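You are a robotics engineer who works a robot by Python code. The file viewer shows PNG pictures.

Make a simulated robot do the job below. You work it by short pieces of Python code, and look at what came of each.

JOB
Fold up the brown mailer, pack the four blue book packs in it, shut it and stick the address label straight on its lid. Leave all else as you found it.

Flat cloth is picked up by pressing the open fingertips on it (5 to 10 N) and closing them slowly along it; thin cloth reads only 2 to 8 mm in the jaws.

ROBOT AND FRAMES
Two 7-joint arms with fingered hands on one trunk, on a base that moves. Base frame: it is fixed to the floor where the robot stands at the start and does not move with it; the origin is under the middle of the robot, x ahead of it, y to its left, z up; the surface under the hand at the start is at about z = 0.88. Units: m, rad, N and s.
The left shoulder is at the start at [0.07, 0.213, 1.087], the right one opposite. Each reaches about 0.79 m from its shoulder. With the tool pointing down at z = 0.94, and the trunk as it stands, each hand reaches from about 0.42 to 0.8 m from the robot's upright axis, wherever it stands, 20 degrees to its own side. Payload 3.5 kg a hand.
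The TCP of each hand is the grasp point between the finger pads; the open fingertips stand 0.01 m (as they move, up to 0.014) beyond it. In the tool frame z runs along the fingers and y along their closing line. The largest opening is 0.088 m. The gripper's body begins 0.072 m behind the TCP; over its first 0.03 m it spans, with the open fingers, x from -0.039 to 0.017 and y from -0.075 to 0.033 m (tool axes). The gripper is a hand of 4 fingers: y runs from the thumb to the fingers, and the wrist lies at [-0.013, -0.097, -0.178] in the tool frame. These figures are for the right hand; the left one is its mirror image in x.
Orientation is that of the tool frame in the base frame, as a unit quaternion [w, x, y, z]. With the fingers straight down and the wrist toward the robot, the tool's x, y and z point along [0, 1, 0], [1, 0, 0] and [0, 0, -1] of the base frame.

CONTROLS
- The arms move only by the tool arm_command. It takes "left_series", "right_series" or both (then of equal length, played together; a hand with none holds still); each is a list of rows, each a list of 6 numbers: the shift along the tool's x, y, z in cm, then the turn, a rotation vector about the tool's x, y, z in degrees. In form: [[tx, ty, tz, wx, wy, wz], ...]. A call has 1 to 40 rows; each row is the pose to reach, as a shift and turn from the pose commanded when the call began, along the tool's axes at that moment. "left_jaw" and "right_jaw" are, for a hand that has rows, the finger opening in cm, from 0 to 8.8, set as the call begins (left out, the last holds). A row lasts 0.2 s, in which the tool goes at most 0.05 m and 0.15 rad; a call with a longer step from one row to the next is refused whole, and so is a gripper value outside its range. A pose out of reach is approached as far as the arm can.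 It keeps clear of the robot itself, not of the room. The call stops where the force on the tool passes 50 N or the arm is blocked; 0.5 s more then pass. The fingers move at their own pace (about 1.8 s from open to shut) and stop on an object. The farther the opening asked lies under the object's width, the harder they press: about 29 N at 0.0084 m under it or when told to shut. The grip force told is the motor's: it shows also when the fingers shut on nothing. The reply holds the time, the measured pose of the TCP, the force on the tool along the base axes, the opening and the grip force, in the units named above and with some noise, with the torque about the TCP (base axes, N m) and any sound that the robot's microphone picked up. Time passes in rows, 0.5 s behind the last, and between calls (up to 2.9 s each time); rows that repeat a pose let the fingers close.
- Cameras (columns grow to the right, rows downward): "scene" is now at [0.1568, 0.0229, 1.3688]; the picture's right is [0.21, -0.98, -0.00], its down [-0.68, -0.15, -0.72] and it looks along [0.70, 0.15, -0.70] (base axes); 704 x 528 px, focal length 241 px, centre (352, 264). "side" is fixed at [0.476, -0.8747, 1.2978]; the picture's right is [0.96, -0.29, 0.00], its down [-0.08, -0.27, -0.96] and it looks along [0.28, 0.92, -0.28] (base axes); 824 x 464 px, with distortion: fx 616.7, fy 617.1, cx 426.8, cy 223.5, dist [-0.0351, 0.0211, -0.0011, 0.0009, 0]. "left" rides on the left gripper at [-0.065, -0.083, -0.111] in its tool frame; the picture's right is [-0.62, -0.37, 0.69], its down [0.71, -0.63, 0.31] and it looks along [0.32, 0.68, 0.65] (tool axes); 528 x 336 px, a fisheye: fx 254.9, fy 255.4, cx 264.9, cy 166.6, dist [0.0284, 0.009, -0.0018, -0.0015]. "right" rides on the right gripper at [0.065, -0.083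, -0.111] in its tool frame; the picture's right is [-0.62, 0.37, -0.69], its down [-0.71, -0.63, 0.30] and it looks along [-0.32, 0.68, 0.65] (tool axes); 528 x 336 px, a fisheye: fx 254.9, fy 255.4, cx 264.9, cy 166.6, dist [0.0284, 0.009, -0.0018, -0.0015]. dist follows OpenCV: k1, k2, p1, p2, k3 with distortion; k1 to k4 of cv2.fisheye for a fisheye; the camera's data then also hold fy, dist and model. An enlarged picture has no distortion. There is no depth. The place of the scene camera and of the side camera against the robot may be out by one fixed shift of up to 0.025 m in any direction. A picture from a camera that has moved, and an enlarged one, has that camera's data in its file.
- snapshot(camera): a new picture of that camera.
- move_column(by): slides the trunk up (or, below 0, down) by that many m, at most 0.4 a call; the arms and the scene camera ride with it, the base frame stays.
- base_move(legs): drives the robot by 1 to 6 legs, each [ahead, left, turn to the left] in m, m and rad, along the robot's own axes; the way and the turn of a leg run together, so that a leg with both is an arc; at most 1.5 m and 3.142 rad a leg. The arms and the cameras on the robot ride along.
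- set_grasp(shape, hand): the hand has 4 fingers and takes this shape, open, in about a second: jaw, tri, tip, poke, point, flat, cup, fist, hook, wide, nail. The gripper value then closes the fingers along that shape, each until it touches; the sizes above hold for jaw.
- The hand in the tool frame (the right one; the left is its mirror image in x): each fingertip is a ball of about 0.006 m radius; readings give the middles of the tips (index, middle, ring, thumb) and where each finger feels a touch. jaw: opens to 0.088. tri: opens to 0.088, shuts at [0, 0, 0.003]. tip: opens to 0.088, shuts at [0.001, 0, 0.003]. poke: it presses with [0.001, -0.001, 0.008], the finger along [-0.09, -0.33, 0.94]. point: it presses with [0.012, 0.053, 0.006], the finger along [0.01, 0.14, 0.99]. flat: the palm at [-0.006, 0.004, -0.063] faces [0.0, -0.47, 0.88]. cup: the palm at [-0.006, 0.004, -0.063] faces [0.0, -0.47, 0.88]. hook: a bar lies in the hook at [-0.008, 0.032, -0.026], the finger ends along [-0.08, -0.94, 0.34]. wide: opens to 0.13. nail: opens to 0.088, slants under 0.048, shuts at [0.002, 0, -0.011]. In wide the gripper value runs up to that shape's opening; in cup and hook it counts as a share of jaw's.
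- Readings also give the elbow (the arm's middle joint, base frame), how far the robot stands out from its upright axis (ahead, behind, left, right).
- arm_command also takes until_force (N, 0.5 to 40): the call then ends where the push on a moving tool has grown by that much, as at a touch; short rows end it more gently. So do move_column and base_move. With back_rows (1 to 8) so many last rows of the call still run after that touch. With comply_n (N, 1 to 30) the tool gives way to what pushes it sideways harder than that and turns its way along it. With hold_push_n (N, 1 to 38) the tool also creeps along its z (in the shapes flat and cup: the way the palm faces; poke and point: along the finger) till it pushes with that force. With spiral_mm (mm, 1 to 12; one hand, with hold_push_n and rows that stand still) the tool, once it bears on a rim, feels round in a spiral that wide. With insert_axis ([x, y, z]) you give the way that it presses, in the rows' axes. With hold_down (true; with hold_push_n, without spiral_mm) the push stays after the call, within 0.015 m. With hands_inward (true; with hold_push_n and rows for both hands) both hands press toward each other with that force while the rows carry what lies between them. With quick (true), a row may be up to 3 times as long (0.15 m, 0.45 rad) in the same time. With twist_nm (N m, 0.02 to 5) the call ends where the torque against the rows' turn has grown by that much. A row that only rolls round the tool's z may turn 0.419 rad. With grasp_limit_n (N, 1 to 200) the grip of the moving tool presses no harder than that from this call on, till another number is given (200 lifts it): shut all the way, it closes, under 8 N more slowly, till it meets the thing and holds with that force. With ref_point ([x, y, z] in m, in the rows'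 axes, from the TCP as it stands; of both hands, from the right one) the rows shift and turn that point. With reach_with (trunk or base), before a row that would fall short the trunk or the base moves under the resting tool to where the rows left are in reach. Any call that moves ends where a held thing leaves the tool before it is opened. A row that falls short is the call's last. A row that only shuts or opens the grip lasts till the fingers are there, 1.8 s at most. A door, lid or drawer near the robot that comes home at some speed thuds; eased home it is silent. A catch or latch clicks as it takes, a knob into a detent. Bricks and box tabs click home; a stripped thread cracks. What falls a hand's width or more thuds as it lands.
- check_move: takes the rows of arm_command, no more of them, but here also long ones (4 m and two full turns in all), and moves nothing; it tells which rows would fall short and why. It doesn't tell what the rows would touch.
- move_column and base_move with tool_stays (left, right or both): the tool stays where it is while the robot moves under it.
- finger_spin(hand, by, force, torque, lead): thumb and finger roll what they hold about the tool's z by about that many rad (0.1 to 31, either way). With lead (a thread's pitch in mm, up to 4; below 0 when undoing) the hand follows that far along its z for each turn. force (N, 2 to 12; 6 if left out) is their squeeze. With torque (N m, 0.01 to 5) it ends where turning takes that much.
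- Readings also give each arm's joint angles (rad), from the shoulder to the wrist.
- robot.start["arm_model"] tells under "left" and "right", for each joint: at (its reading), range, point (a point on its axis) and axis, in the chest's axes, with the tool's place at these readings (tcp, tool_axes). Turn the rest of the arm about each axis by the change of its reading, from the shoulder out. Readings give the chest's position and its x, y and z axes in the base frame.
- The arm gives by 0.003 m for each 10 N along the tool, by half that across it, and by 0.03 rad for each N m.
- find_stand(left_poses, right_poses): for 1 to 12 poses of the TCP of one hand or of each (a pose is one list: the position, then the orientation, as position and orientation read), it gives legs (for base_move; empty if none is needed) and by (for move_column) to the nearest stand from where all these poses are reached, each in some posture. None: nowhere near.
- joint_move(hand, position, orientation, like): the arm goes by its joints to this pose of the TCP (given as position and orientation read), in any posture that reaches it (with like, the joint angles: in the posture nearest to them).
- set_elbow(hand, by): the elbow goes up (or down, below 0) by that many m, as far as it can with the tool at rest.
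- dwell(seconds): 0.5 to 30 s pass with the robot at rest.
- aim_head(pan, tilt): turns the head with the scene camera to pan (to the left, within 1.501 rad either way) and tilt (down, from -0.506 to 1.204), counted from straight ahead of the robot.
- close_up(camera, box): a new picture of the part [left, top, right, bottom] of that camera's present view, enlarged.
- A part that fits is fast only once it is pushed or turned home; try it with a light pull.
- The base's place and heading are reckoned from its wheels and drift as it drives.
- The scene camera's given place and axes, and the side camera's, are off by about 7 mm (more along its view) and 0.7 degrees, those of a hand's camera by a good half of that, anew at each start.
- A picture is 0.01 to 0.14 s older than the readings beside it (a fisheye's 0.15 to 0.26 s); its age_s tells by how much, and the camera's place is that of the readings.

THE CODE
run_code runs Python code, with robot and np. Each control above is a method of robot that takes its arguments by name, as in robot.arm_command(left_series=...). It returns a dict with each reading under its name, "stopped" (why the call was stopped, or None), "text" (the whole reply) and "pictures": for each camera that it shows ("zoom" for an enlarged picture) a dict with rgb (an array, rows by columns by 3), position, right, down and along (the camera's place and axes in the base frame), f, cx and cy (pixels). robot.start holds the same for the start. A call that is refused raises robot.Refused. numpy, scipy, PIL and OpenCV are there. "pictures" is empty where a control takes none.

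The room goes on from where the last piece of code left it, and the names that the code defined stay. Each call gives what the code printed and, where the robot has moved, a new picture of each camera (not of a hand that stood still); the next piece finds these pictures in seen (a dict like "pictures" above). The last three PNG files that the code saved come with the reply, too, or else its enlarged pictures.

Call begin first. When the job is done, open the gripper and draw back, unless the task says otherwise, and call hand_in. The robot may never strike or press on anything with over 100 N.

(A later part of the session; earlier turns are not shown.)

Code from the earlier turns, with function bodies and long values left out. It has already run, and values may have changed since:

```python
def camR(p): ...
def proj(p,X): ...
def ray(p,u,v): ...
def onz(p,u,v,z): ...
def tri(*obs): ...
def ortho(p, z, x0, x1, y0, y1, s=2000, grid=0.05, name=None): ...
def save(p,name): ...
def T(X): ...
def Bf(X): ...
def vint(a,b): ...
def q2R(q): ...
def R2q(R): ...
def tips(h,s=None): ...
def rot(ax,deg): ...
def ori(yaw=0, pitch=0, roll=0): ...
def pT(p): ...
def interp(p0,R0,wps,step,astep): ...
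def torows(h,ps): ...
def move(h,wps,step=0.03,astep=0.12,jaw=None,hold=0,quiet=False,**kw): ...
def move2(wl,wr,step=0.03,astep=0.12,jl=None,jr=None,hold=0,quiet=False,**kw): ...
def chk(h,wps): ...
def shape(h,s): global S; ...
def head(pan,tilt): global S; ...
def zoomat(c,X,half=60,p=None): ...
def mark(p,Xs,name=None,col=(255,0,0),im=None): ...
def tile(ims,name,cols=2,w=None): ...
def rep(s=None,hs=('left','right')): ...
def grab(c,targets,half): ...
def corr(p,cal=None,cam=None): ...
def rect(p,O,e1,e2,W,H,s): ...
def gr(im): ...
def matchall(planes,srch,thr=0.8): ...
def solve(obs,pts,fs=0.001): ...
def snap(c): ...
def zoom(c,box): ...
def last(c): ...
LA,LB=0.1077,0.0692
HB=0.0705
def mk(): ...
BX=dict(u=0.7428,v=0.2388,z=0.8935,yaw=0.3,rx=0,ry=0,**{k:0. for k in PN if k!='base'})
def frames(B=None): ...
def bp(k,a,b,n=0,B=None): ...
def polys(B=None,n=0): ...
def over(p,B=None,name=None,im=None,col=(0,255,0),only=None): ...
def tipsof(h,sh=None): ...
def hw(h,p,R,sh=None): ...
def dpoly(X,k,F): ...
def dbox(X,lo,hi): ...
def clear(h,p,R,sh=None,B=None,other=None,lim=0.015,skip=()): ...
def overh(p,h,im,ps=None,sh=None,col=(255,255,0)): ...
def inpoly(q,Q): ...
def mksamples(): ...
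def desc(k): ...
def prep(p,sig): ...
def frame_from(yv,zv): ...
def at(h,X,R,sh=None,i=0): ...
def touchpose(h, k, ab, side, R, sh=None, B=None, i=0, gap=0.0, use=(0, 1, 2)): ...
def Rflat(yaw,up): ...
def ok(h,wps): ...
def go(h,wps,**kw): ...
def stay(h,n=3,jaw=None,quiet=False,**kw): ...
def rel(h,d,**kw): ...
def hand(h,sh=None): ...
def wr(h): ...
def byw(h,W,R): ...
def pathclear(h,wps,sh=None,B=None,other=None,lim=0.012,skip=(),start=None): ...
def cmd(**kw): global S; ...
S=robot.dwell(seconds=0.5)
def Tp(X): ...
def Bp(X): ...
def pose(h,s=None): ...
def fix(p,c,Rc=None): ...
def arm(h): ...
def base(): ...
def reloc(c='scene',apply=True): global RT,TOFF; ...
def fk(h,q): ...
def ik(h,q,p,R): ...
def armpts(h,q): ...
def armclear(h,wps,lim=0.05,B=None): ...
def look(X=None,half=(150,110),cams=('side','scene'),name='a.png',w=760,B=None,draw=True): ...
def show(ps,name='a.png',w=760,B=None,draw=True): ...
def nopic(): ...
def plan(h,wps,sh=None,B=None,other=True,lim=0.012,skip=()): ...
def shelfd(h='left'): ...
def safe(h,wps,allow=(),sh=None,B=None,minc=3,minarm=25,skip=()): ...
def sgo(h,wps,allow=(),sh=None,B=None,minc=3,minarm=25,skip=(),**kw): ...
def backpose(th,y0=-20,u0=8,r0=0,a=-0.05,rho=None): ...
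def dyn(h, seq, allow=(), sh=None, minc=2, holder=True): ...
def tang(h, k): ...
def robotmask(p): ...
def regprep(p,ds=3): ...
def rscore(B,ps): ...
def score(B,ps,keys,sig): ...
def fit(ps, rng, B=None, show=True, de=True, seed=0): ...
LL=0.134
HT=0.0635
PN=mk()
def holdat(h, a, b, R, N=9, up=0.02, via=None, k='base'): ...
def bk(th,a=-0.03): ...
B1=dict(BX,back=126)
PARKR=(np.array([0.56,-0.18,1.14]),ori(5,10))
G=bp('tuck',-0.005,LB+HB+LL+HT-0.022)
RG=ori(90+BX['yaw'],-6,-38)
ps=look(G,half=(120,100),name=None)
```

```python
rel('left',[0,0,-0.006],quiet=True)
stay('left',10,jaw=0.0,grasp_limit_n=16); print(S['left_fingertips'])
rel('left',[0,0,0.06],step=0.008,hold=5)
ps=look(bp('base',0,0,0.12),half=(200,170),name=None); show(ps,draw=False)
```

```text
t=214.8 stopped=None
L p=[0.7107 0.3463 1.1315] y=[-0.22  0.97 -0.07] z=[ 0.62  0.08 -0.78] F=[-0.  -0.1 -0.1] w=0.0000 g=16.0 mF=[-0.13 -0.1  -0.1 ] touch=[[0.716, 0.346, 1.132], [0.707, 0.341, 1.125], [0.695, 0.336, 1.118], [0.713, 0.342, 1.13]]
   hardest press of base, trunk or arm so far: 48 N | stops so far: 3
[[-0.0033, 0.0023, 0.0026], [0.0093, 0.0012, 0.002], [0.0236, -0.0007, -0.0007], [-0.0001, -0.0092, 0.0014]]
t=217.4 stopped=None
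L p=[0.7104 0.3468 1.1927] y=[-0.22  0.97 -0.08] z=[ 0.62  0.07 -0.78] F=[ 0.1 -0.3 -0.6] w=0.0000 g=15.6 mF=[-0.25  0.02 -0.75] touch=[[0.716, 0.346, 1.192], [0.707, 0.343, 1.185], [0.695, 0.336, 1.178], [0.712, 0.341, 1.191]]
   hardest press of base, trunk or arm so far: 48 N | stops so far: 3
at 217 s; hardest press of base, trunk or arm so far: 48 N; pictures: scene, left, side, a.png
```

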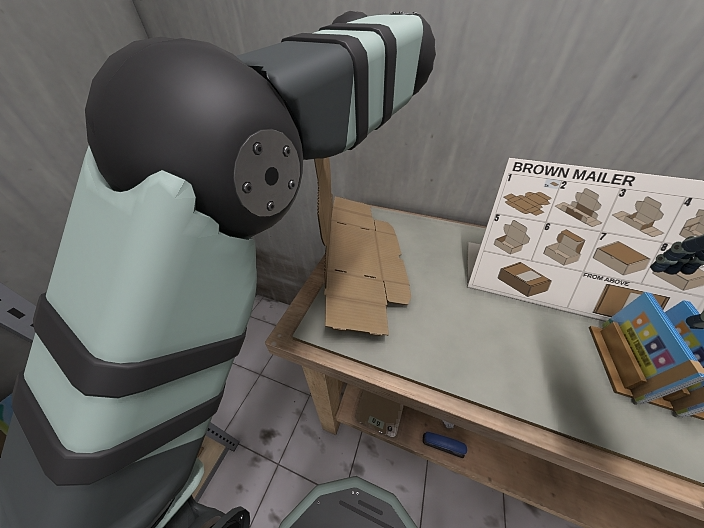

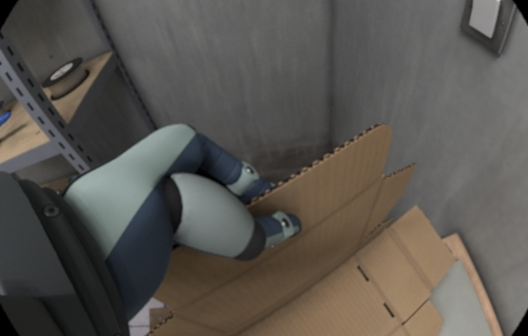

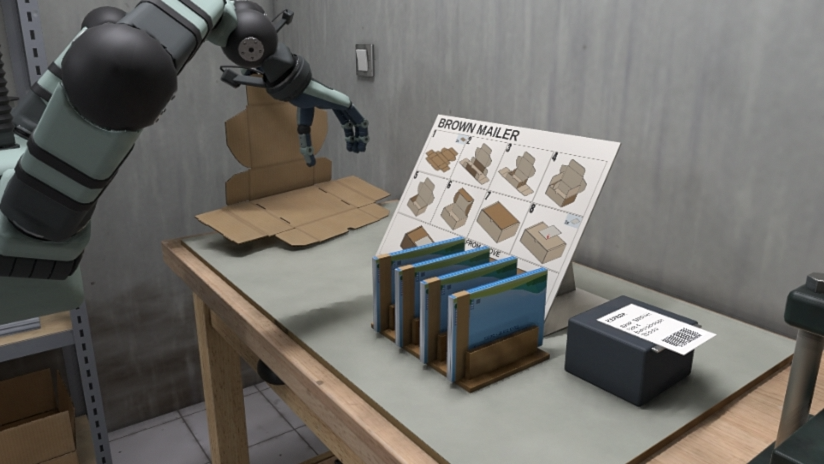

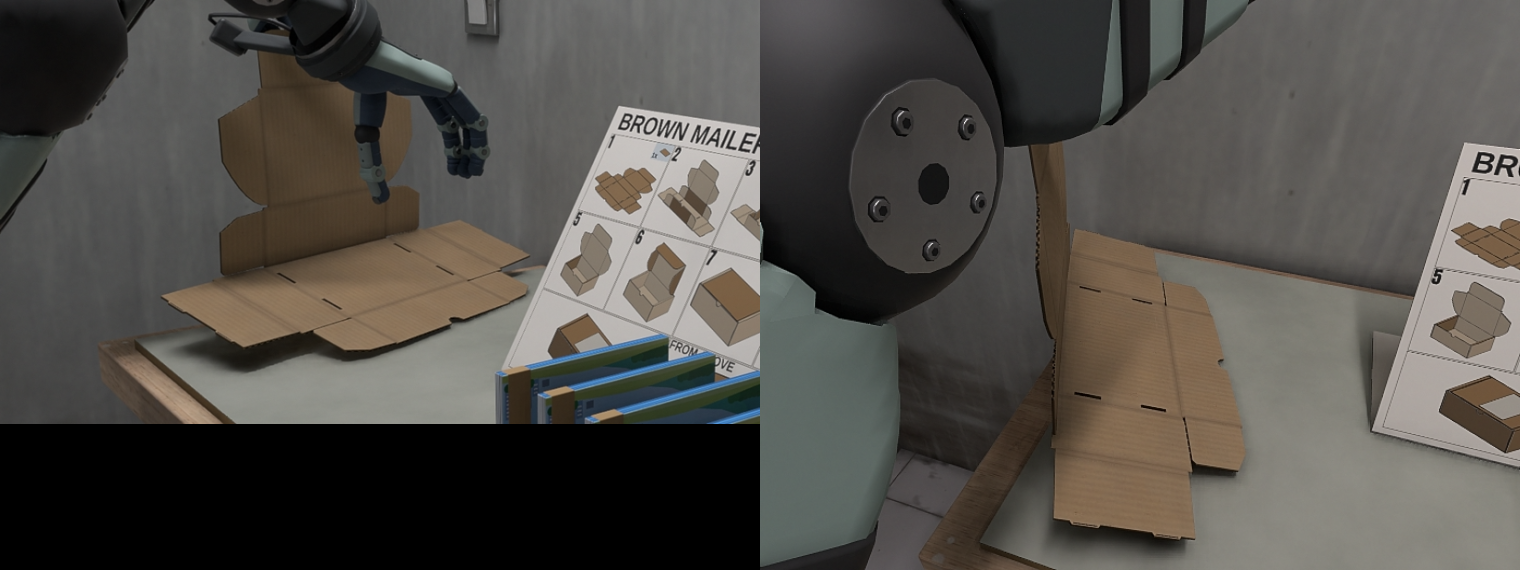

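```python
pg,Rg=pose('left'); c0=np.array([BX['u'],BX['v'],0]); y0=BX['yaw']
def carry(u,v,yaw,dz):
    Q=rot('z',yaw-y0); return (np.array([u,v,0])+Q@(pg-c0)+[0,0,dz],Q@Rg)
w=[carry(BX['u'],BX['v'],y0,0.025),carry(0.62,0.24,y0-10,0.025),carry(0.58,0.22,-30,0.025),carry(0.58,0.21,-60,0.025),carry(0.56,0.18,-90,0.025),carry(0.51,0.12,-90,0.025)]
safe('left',w,allow=list(PN),B={**BX,'u':3})
for x in w:
    move('left',x,step=0.012,astep=0.06,quiet=True); print(shelfd(),S['left_grip_force'],T(S['left_wrist_force']).round(1))
    if shelfd()<0.03: raise RuntimeError('shelf')
head(0.1,0.85)
BX.update(u=0.51,v=0.12,yaw=-90)
ps=look(bp('base',0,0,0.12),half=(220,200),name=None); show(ps,draw=False); rep()
```

```text
0.364 16.3 [ 0.  -0.8 -0.4]
0.311 16.0 [-0.8 -0.2 -0.8]
0.213 15.9 [-0.2  0.6 -0.7]
0.192 15.8 [-0.2  0.9 -0.4]
0.216 15.9 [-0.4  0.5 -0.8]
0.209 16.3 [-0.3 -0.2 -0.8]
t=232.0 stopped=None
L p=[0.6085 0.1245 1.2181] y=[ 0.99 -0.06 -0.08] z=[-0.1  -0.61 -0.78] F=[ 0.1  0.2 -1.4] w=0.0000 g=15.7 touch=[[0.607, 0.118, 1.218], [0.606, 0.129, 1.21], [0.603, 0.143, 1.204], [0.603, 0.124, 1.217]]
R p=[ 0.5585 -0.1828  1.1363] y=[0.98 0.09 0.17] z=[ 0.17  0.01 -0.98] F=[-0.1 -0.4  0.5] w=0.0593 g=0.1
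   hardest press of base, trunk or arm so far: 48 N | stops so far: 3
at 232 s; hardest press of base, trunk or arm so far: 48 N; pictures: scene, left, side, a.png
```

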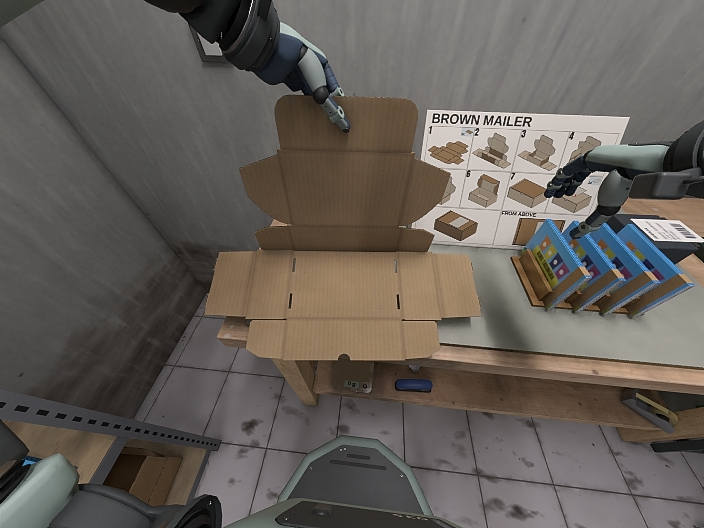

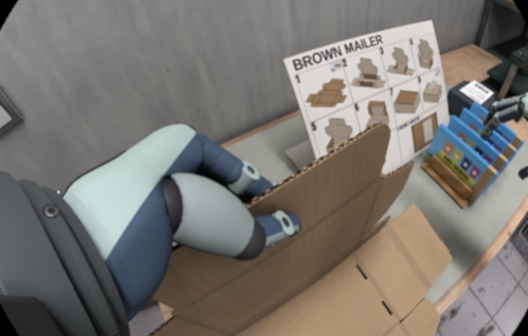

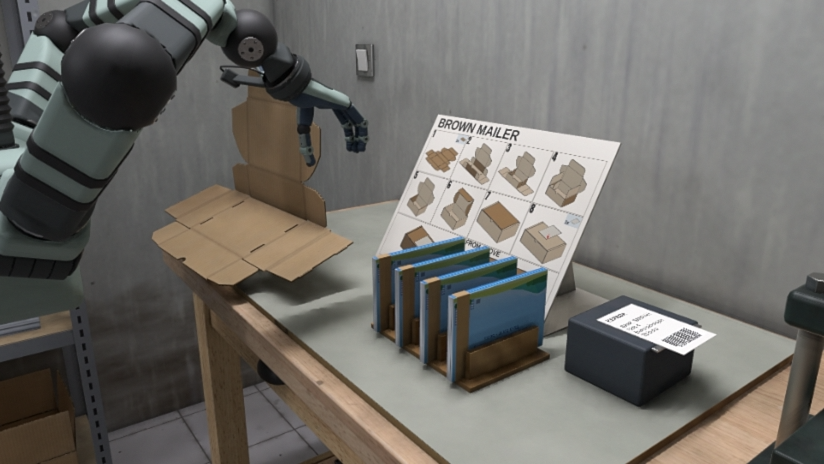

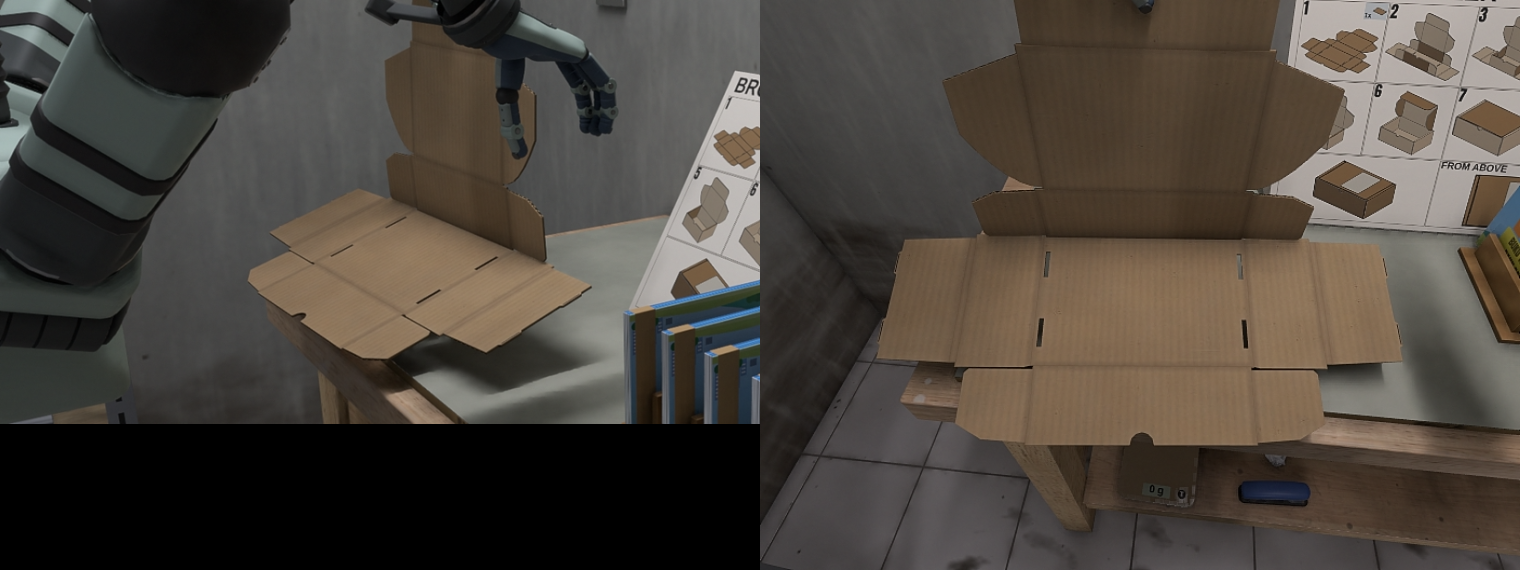

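```python
move('left',[carry(0.508,0.12,-94,0.02),carry(0.508,0.12,-94,-0.03),carry(0.510,0.12,-94,-0.061)],step=0.008,hold=3)
stay('left',6,jaw=0.06)
pl,Rl=pose('left')
sgo('left',[(pl-Rl[:,2]*0.07,Rl)],allow=('tuck','lid'),step=0.02)
ps=look(bp('base',0,0,0.10),half=(220,200),name=None)
fit(ps,dict(u=0.03,v=0.02,yaw=6)); fit(ps,dict(back=8,lid=10,tuck=10),de=False); show(ps)
```

```text
t=235.2 stopped=None
L p=[0.6104 0.116  1.1328] y=[ 0.99 -0.13 -0.08] z=[-0.14 -0.61 -0.78] F=[ 1.4 -1.6  1.4] w=0.0000 g=16.2 mF=[ 0.5  -1.1   1.47] touch=[[0.608, 0.109, 1.133], [0.608, 0.123, 1.125], [0.606, 0.134, 1.12], [0.605, 0.116, 1.131]]
   hardest press of base, trunk or arm so far: 48 N | stops so far: 3
t=238.2 stopped=None
L p=[0.61   0.1162 1.1324] y=[ 0.99 -0.13 -0.08] z=[-0.15 -0.61 -0.78] F=[-0.7  0.2  0.1] w=0.0616 g=0.1 mF=[ 0.09 -0.31  0.47]
   hardest press of base, trunk or arm so far: 48 N | stops so far: 3
t=239.4 stopped=None
L p=[0.6195 0.1581 1.188 ] y=[ 0.99 -0.13 -0.08] z=[-0.14 -0.61 -0.78] F=[-0.3 -0.2  0.4] w=0.0616 g=0.1
   hardest press of base, trunk or arm so far: 48 N | stops so far: 3
{'u': 0.5182, 'v': 0.1098, 'yaw': -87.8}
{'back': 84.3, 'lid': 0.6, 'tuck': -8.2}
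at 239 s; hardest press of base, trunk or arm so far: 48 N; pictures: scene, left, side, a.png
```

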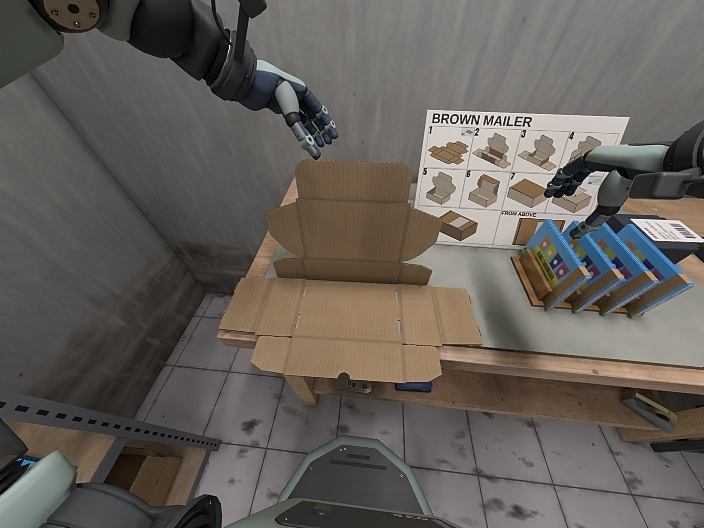

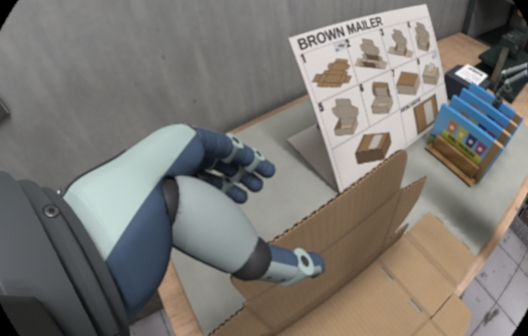

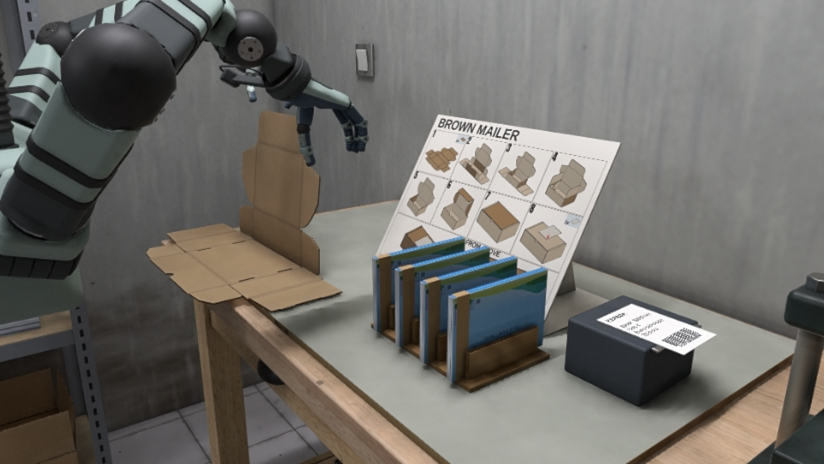

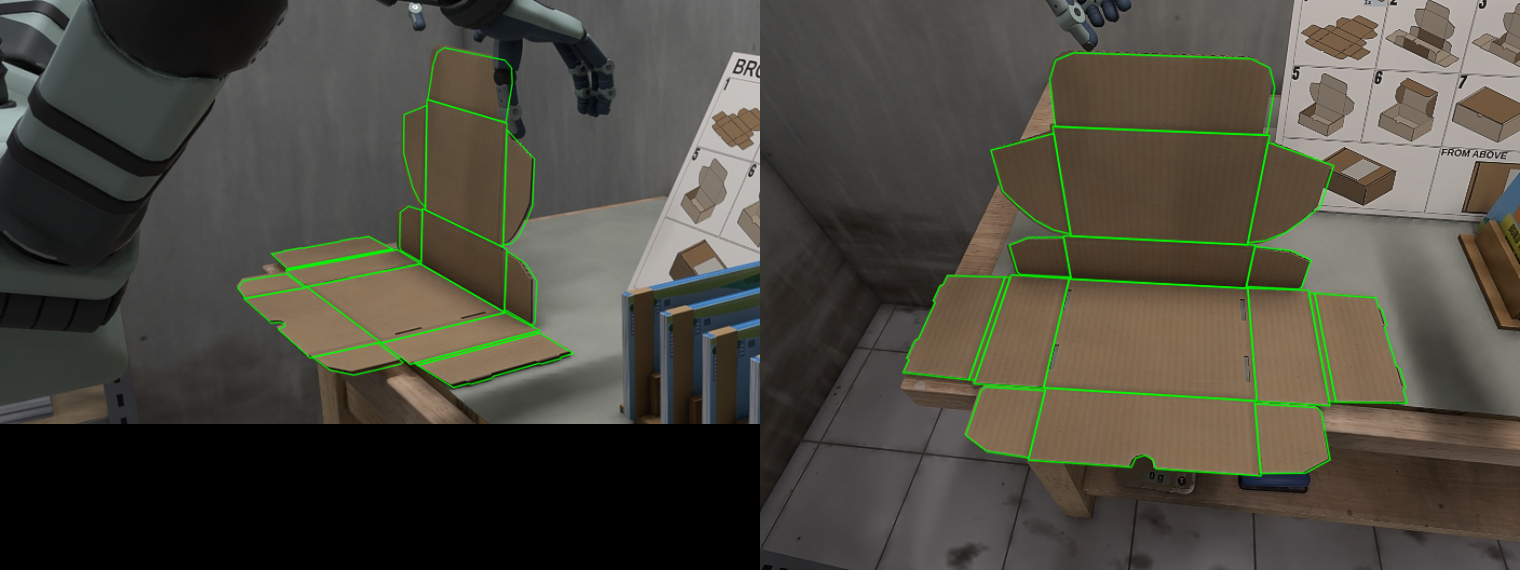

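```python
sgo('left',[([0.60,0.27,1.23],ori(-8,0,-30)),([0.56,0.36,1.15],ori(-20,10))],jaw=0.006); print(shelfd())
head(-1.5,0.9); p=snap('scene'); save(p,'b.png')
def drive(du,dv=0,dth=0):
    global S
    S=robot.base_move(legs=[[du,dv,dth]]); rep(hs=())
    if S['stopped']: raise RuntimeError('base')
drive(-0.16); print(base(),shelfd())
head(-0.1,0.6); reloc(); print(base()); head(0.08,0.75)
```

```text
t=242.0 stopped=None
L p=[0.5622 0.3604 1.1498] y=[ 0.92 -0.34  0.17] z=[ 0.16 -0.06 -0.98] F=[-0.4  0.5 -0.1] w=0.0058 g=0.1
   hardest press of base, trunk or arm so far: 48 N | stops so far: 3
0.094
t=245.9 stopped=None
   hardest press of base, trunk or arm so far: 48 N | stops so far: 3
(array([-0.0593,  0.0562]), np.float64(0.11706450831978811)) 0.095
reloc n 86 d [0.0025 0.     0.0857] med px 0.06
(array([-0.0568,  0.056 ]), np.float64(0.20275370362376763))
at 249 s; hardest press of base, trunk or arm so far: 48 N; pictures: scene, right, left, side, b.png
```

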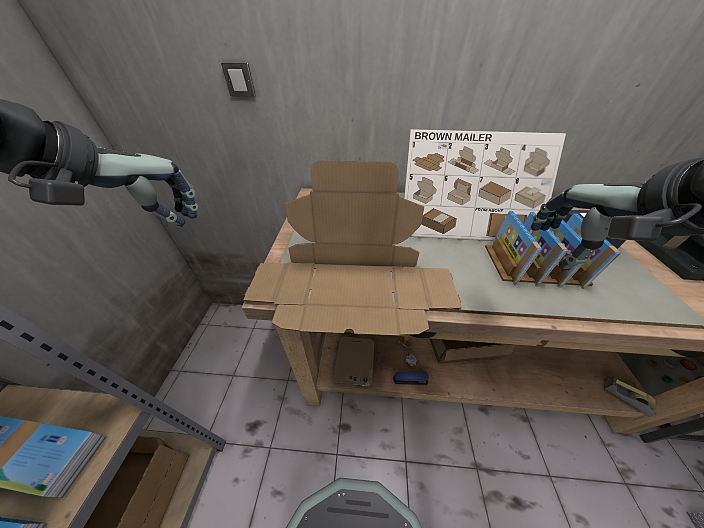

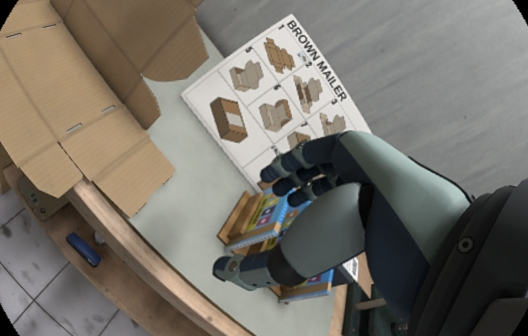

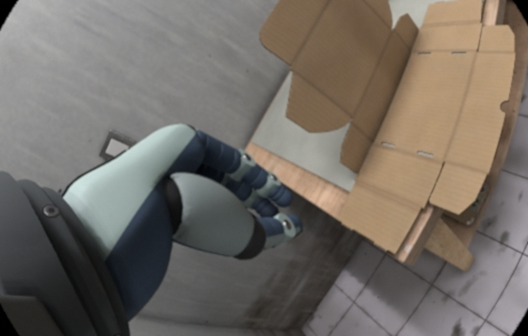

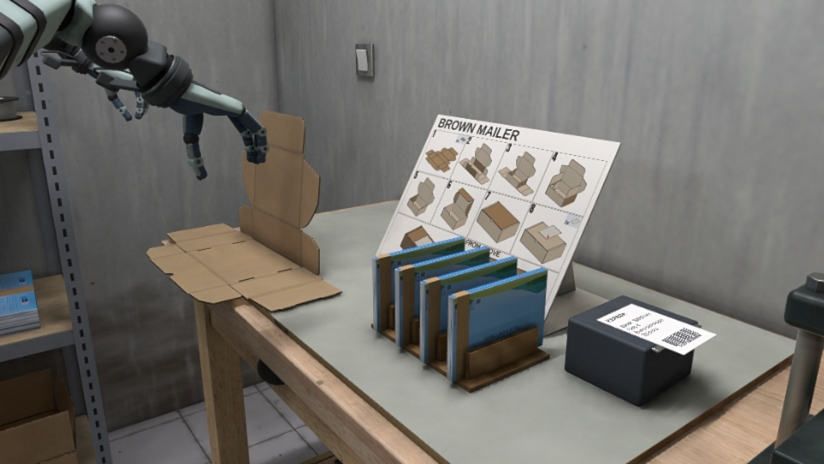

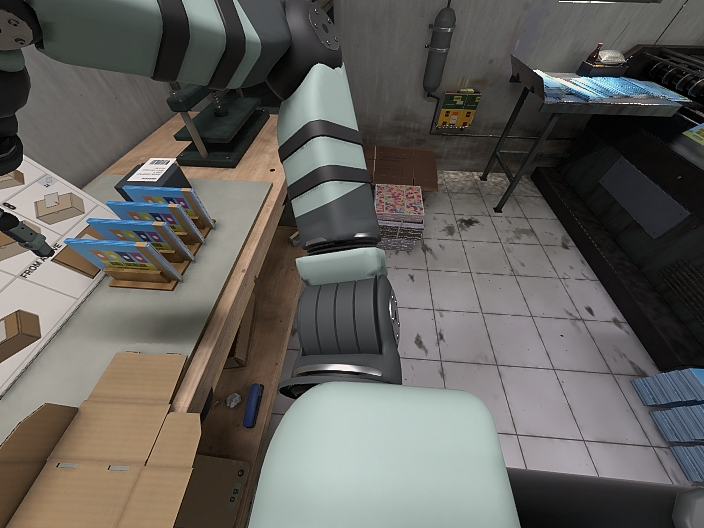

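```python
ps=look(bp('base',0,0,0.10),half=(200,150),name=None); ps.append(zoomat('right',bp('base',0.03,0,0.03),half=150)); ps.append(zoomat('left',bp('base',-0.03,0,0.03),half=150))
fit(ps,dict(u=0.01,v=0.01,yaw=3)); fit(ps,dict(back=8,lid=10,tuck=10),de=False); fit(ps,dict(front=(-5,10),sN=(-3,10),sP=(-3,10)),de=False)
show(ps[2:],w=600)
RhL=ori(-75,12)
holdat('left',-0.035,0.012,RhL,up=0,via=[([0.46,0.24,1.03],RhL)])
shape('right','flat')
def fr(th,a=0.04):
    B={**BX,'front':th}
    R=Rflat(25,np.interp(th,[0,45,90,130],[10,-8,-28,-40])); f=R@np.array([0,0.88,0.47]); R=rot(f,np.interp(th,[0,70],[0,10]))@R
    return touchpose('right','front',(a,-LB-0.052),-1,R,None,B,i=1),R
for t in(-5,20,45,90,128): print(t,fr(t)[0],clear('right',*fr(t),None,{**BX,'front':t},('left',*pose('left'),None)),clear('left',*pose('left'),None,{**BX,'front':t},skip=('mat','base','table')))
p0,R0=fr(-5)
w=[([0.33,-0.15,0.98],Rflat(20,-40)),(p0+[-0.07,-0.04,0.0],Rflat(25,-5)),(p0+[-0.05,-0.025,-0.02],R0),(p0+[0,0,-0.015],R0)]
plan('right',w)
```

```text
{'u': 0.5177, 'v': 0.1099, 'yaw': -87.7}
{'back': 88.4, 'lid': -6.4, 'tuck': -9.2}
{'front': 3.6, 'sN': 1.1, 'sP': 1.6}
 plan left {'base': (5, 'tip3', 36), 'mat': (7, 'tip3', 36)} {'wN': 49}
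t=255.3 stopped=None
L p=[0.5298 0.1331 0.9077] y=[ 0.25 -0.95  0.21] z=[ 0.06 -0.2  -0.98] F=[-1.9  1.9  7.2] w=0.0059 g=0.0 mF=[-1.22  2.34  6.82] touch=[None, None, None, [0.525, 0.141, 0.895]]
   left_still pressing with: 9 | hardest press of base, trunk or arm so far: 48 N | stops so far: 3
-5 [0.3827 0.0681 0.7942] [(-1, 'front', 'tip1'), (3, 'front', 'f1'), (11, 'table', 'tip2')] []
20 [0.3701 0.0653 0.8202] [(-1, 'front', 'tip1'), (6, 'front', 'f2')] []
45 [0.3648 0.0624 0.8475] [(-1, 'front', 'tip1'), (6, 'front', 'f2')] []
90 [0.3757 0.0565 0.8877] [(-1, 'front', 'tip2'), (7, 'front', 'f2')] []
128 [0.3994 0.0535 0.8961] [(-1, 'front', 'tip2'), (8, 'front', 'f2')] []
CHECK right right hand would fall short: row 1, 2, 3, 4 (row 1: joint 4 at its end (1 is at the shoulder); short by 0.073 m and 0.14 rad; another posture of the arm reaches the last pose; with reach_with the robot looks for a place from which the rows are in reach)
right fingertips at the last pose, as now bent (base frame): [[0.331, 0.209, 0.858], [0.348, 0.201, 0.866], [0.357, 0.184, 0.861], [0.287, 0.21, 0.833]]
plan right NO hand {'table': (11, 'tip2', 53)} arm {} elbow [ 0.145 -0.251  0.828]
at 256 s; hardest press of base, trunk or arm so far: 48 N; pictures: scene, right, left, side, a.png
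```

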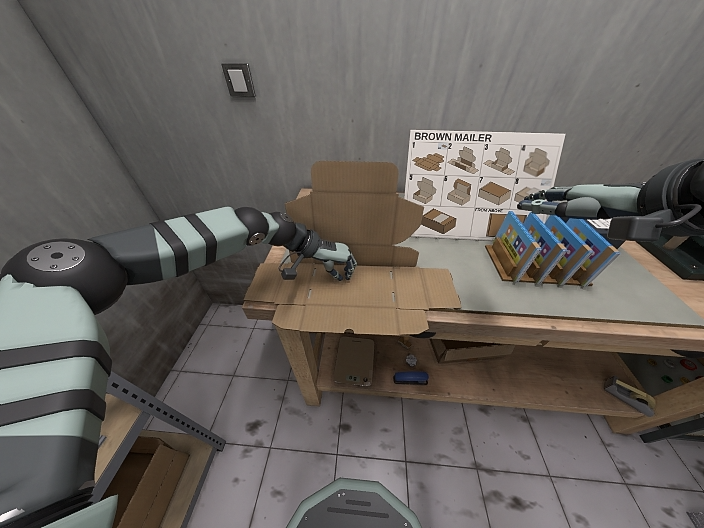

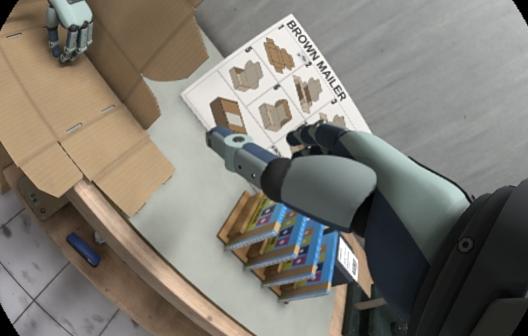

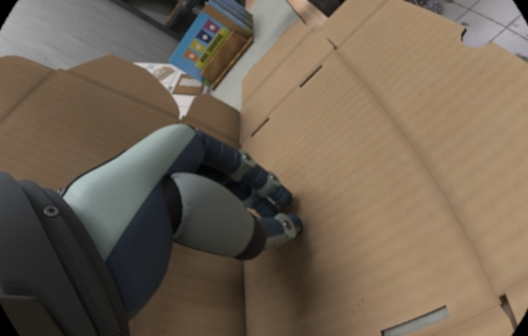

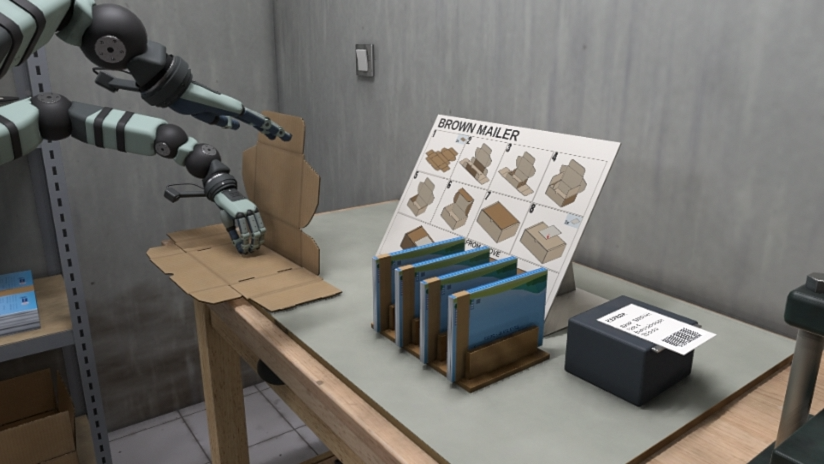

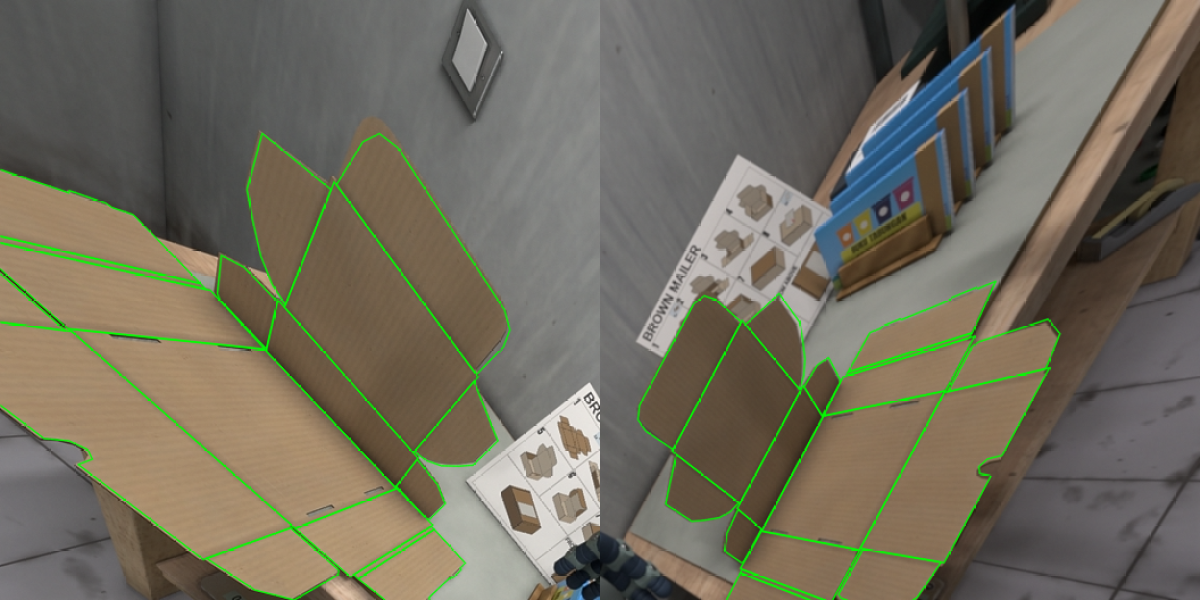

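```python
BX['tuck']=-1
def fr(th,a=0.04,yw=50):
    B={**BX,'front':th}
    R=Rflat(yw,np.interp(th,[0,45,90,130],[10,-6,-24,-36])); f=R@np.array([0,0.88,0.47]); R=rot(f,np.interp(th,[0,70],[0,15]))@R
    return touchpose('right','front',(a,-LB-0.050),-1,R,None,B,i=1),R
for yw in(40,50,60):
    p0,R0=fr(-5,yw=yw)
    w=[([0.39,-0.16,1.02],Rflat(30,-35)),([0.33,-0.08,0.92],Rflat(yw,-25)),(p0+[-0.055,-0.05,0.03],Rflat(yw,-8)),(p0+[-0.05,-0.03,-0.015],R0),(p0+[0,0,-0.015],R0)]
    plan('right',w); print(chk('right',w+[fr(t,yw=yw) for t in range(0,131,10)])[:200])
    print([(t,[c for c in clear('right',*fr(t,yw=yw),None,{**BX,'front':t},('left',*pose('left'),None)) if c[2][:3]!='tip' or c[1]!='front']) for t in(-5,10,45,90,128)])
nopic()
```

```text
CHECK right right hand would fall short: row 2, 3, 4, 5 (row 2: joint 4 at its end (1 is at the shoulder); short by 0.101 m and 0.175 rad; another posture of the arm reaches the last pose; with reach_with the robot looks for a place from which the rows are in reach)
right fingertips at the last pose, as now bent (base frame): [[0.332, 0.205, 0.858], [0.35, 0.201, 0.866], [0.363, 0.187, 0.861], [0.289, 0.194, 0.833]]
plan right NO hand {'front': (3, 'tip2', 41), 'eFP': (10, 'tip2', 39), 'table': (5, 'tip2', 52)} arm {} elbow [ 0.192 -0.28   0.873]
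right hand would fall short: row 2, 3, 4, 5 (row 2: joint 4 at its end (1 is at the shoulder); short by 0.101 m and 0.175 rad; another posture of the arm reaches the last pose; with reach_with the rob
[(-5, [(4, 'front', 'f1'), (5, 'table', 'tip2'), (12, 'table', 'f2')]), (10, [(5, 'front', 'f2'), (9, 'table', 'tip2')]), (45, [(3, 'front', 'f2')]), (90, [(5, 'front', 'f2')]), (128, [(7, 'front', 'f2')])]
CHECK right right hand would fall short: row 2, 3 (row 2: joint 4 at its end (1 is at the shoulder); short by 0.072 m and 0.192 rad; another posture of the arm reaches the last pose; with reach_with the robot looks for a place from which the rows are in reach)
right fingertips at the last pose, as now bent (base frame): [[0.331, 0.202, 0.858], [0.35, 0.201, 0.866], [0.365, 0.19, 0.861], [0.291, 0.184, 0.833]]
plan right NO hand {'front': (3, 'tip2', 41), 'table': (2, 'tip2', 52)} arm {} elbow [ 0.218 -0.284  0.9  ]
right hand would fall short: row 2, 3 (row 2: joint 4 at its end (1 is at the shoulder); short by 0.072 m and 0.192 rad; another posture of the arm reaches the last pose; with reach_with the robot loo
[(-5, [(2, 'table', 'tip2'), (4, 'front', 'f1'), (8, 'table', 'f2')]), (10, [(4, 'front', 'f2'), (7, 'table', 'tip2'), (11, 'table', 'f2')]), (45, [(2, 'front', 'f2')]), (90, [(4, 'front', 'f2')]), (128, [(6, 'front', 'f2')])]
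plan right ok hand {'front': (4, 'tip2', 41), 'table': (0, 'tip2', 52)} arm {} elbow [ 0.222 -0.293  0.912]
every row is in reach
right fingertips at the last pose, as now bent (base frame): [[0.393, 0.22, 0.947], [0.412, 0.228, 0.944], [0.428, 0.217, 0.94], [0.357, 0.187, 0.959]]
[(-5, [(0, 'table', 'tip2'), (4, 'front', 'f1'), (4, 'table', 'f2'), (15, 'eFP', 'f2')]), (10, [(3, 'front', 'f2'), (5, 'table', 'tip2'), (8, 'table', 'f2'), (14, 'eFP', 'f2')]), (45, [(1, 'front', 'f2'), (12, 'eFP', 'f2')]), (90, [(2, 'front', 'f2')]), (128, [(5, 'front', 'f2')])]
at 256 s; hardest press of base, trunk or arm so far: 48 N; pictures: scene, side, n.png
```

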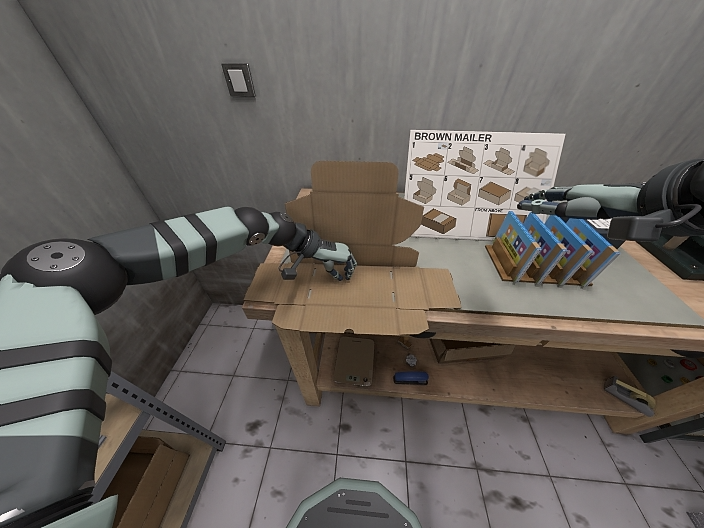

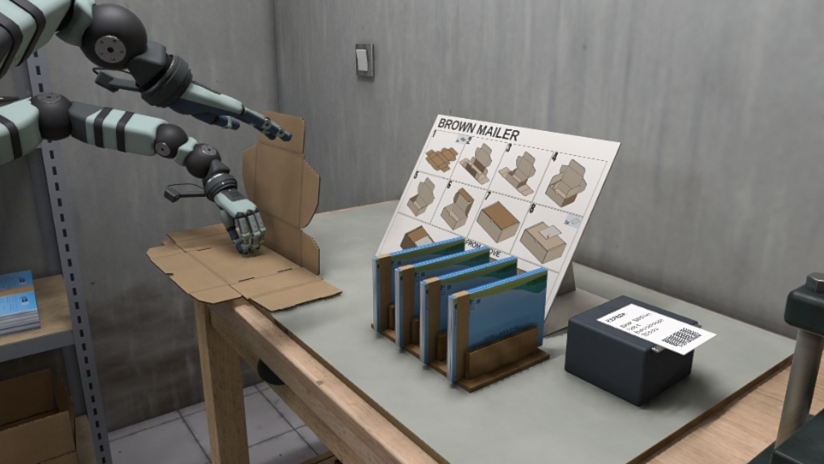

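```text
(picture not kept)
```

```python
def fr(th,a=0.055):
    B={**BX,'front':th}
    R=Rflat(np.interp(th,[0,90,130],[62,55,45]),np.interp(th,[0,45,90,130],[12,-4,-22,-36])); f=R@np.array([0,0.88,0.47]); R=rot(f,np.interp(th,[0,70],[-5,15]))@R
    return touchpose('right','front',(a,-LB-np.interp(th,[0,60],[0.051,0.046])),-1,R,None,B,i=2),R
p0,R0=fr(-3)
w=[([0.39,-0.16,1.02],Rflat(30,-35)),([0.325,-0.08,0.92],Rflat(62,-25)),(p0+[-0.045,-0.05,0.03],Rflat(62,-8)),(p0+[-0.04,-0.03,-0.015],R0),(p0+[0,0,-0.012],R0)]
sgo('right',w,step=0.02); arm('right')
w=dyn('right',[(*fr(t),{**BX,'front':t}) for t in range(0,131,5)],allow=('front',))
for seg in (w[:7],w[7:14],w[14:20],w[20:25]):
    move('right',seg,step=0.01,hold=3); print(tang('right','front'))
ps=look(half=(150,120),name=None); B1=dict(BX,front=120); fit(ps,dict(front=20),B=B1); show(ps,B=B1)
```

```text
plan right {'front': (2, 'tip2', 40)} {}
Traceback (most recent call last):
  File "code50", line 8, in <module>
    sgo('right',w,step=0.02); arm('right')
    ~~~^^^^^^^^^^^^^^^^^^^^^
  File "code31", line 13, in sgo
    def sgo(h,wps,allow=(),sh=None,B=None,minc=3,minarm=25,skip=(),**kw): return move(h,safe(h,wps,allow,sh,B,minc,minarm,skip),**kw)
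                                                                                        ~~~~^^^^^^^^^^^^^^^^^^^^^^^^^^^^^^^^^^^
  File "code31", line 11, in safe
    if not g or bad or bada: raise RuntimeError('unsafe %s %s %s'%(g,bad,bada))
                             ^^^^^^^^^^^^^^^^^^^^^^^^^^^^^^^^^^^^^^^^^^^^^^^^^^
RuntimeError: unsafe True {'front': (2, 'tip2', 40)} {}
at 256 s; hardest press of base, trunk or arm so far: 48 N; pictures: scene, side
```

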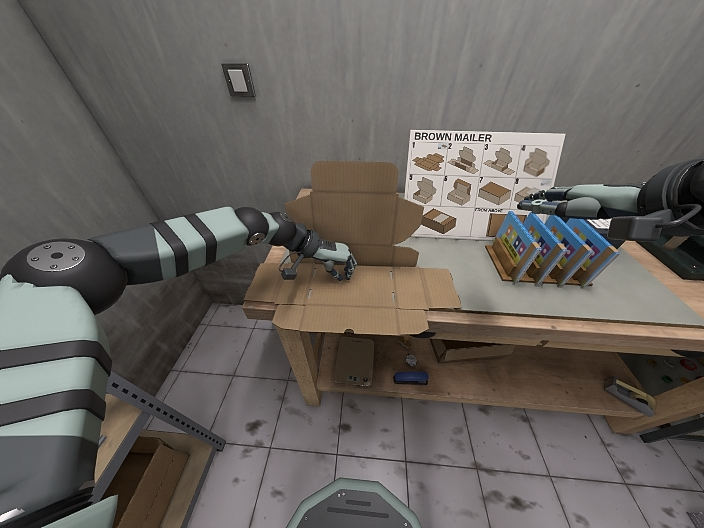

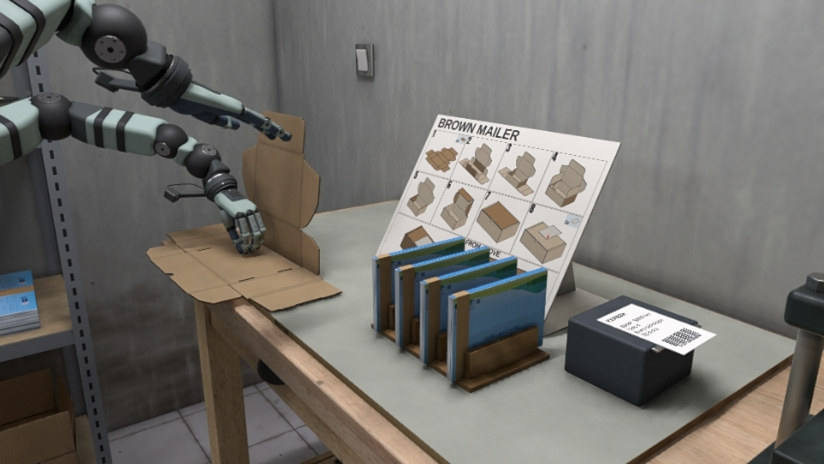

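```python
w=[([0.39,-0.16,1.02],Rflat(30,-35)),([0.32,-0.08,0.91],Rflat(62,-25)),(p0+[-0.055,-0.05,0.02],Rflat(62,-8)),(p0+[-0.045,-0.03,-0.018],R0),(p0+[0,0,-0.012],R0)]
sgo('right',w,step=0.02); arm('right')
w=dyn('right',[(*fr(t),{**BX,'front':t}) for t in range(0,131,5)],allow=('front',))
for seg in (w[:7],w[7:14],w[14:20],w[20:25]):
    move('right',seg,step=0.01,hold=3); print(tang('right','front'))
ps=look(half=(150,120),name=None); B1=dict(BX,front=120); fit(ps,dict(front=20),B=B1); show(ps,B=B1)
```

```text
plan right {'front': (11, 'tip2', 40)} {}
t=263.1 stopped=None
R p=[0.3816 0.0561 0.7828] y=[0.09 0.26 0.96] z=[ 0.51  0.81 -0.27] F=[ 0.8 -0.1  1.4] w=0.0000 g=0.1
   left_still pressing with: 9 | hardest press of base, trunk or arm so far: 48 N | stops so far: 3
right elbow [ 0.199 -0.305  0.899] q [0.845, 0.613, 1.073, 1.546, -1.187, -0.389, -2.105]
 dyn {} holder {} arm {}
t=265.8 stopped=None
R p=[0.3642 0.0507 0.8328] y=[0.26 0.37 0.89] z=[ 0.41  0.79 -0.45] F=[-0.6  0.4 -3.2] w=0.0000 g=0.1 mF=[-0.27 -0.29 -3.39] touch=[None, [0.394, 0.068, 0.924], None, None]
   left_still pressing with: 9 | hardest press of base, trunk or arm so far: 48 N | stops so far: 3
[29.5]
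t=268.3 stopped=None
R p=[0.3678 0.0344 0.8663] y=[0.44 0.48 0.76] z=[ 0.23  0.75 -0.62] F=[-4.3 -1.2 -2. ] w=0.0000 g=0.0 mF=[-4.64 -1.08 -2.43] touch=[None, [0.419, 0.063, 0.943], None, None]
   left_still pressing with: 9 | hardest press of base, trunk or arm so far: 48 N | stops so far: 3
[59.3]
t=270.6 stopped=None
R p=[0.3836 0.0327 0.8873] y=[0.56 0.56 0.61] z=[ 0.18  0.63 -0.75] F=[-3.7 -2.2 -2.9] w=0.0000 g=0.0 mF=[-5.11 -2.27 -2.63] touch=[None, None, [0.454, 0.053, 0.947], None]
   left_still pressing with: 9 | hardest press of base, trunk or arm so far: 48 N | stops so far: 3
[94.7]
t=272.7 stopped=None
R p=[0.398  0.0358 0.8934] y=[0.68 0.56 0.47] z=[ 0.17  0.52 -0.84] F=[-2.  -0.6 -0.3] w=0.0000 g=0.2 mF=[-1.64 -1.24 -0.25] touch=[None, [0.465, 0.075, 0.948], None, None]
   left_still pressing with: 9 | hardest press of base, trunk or arm so far: 48 N | stops so far: 3
[107.2]
{'front': 140.0}
at 273 s; hardest press of base, trunk or arm so far: 48 N; pictures: scene, right, side, a.png
```

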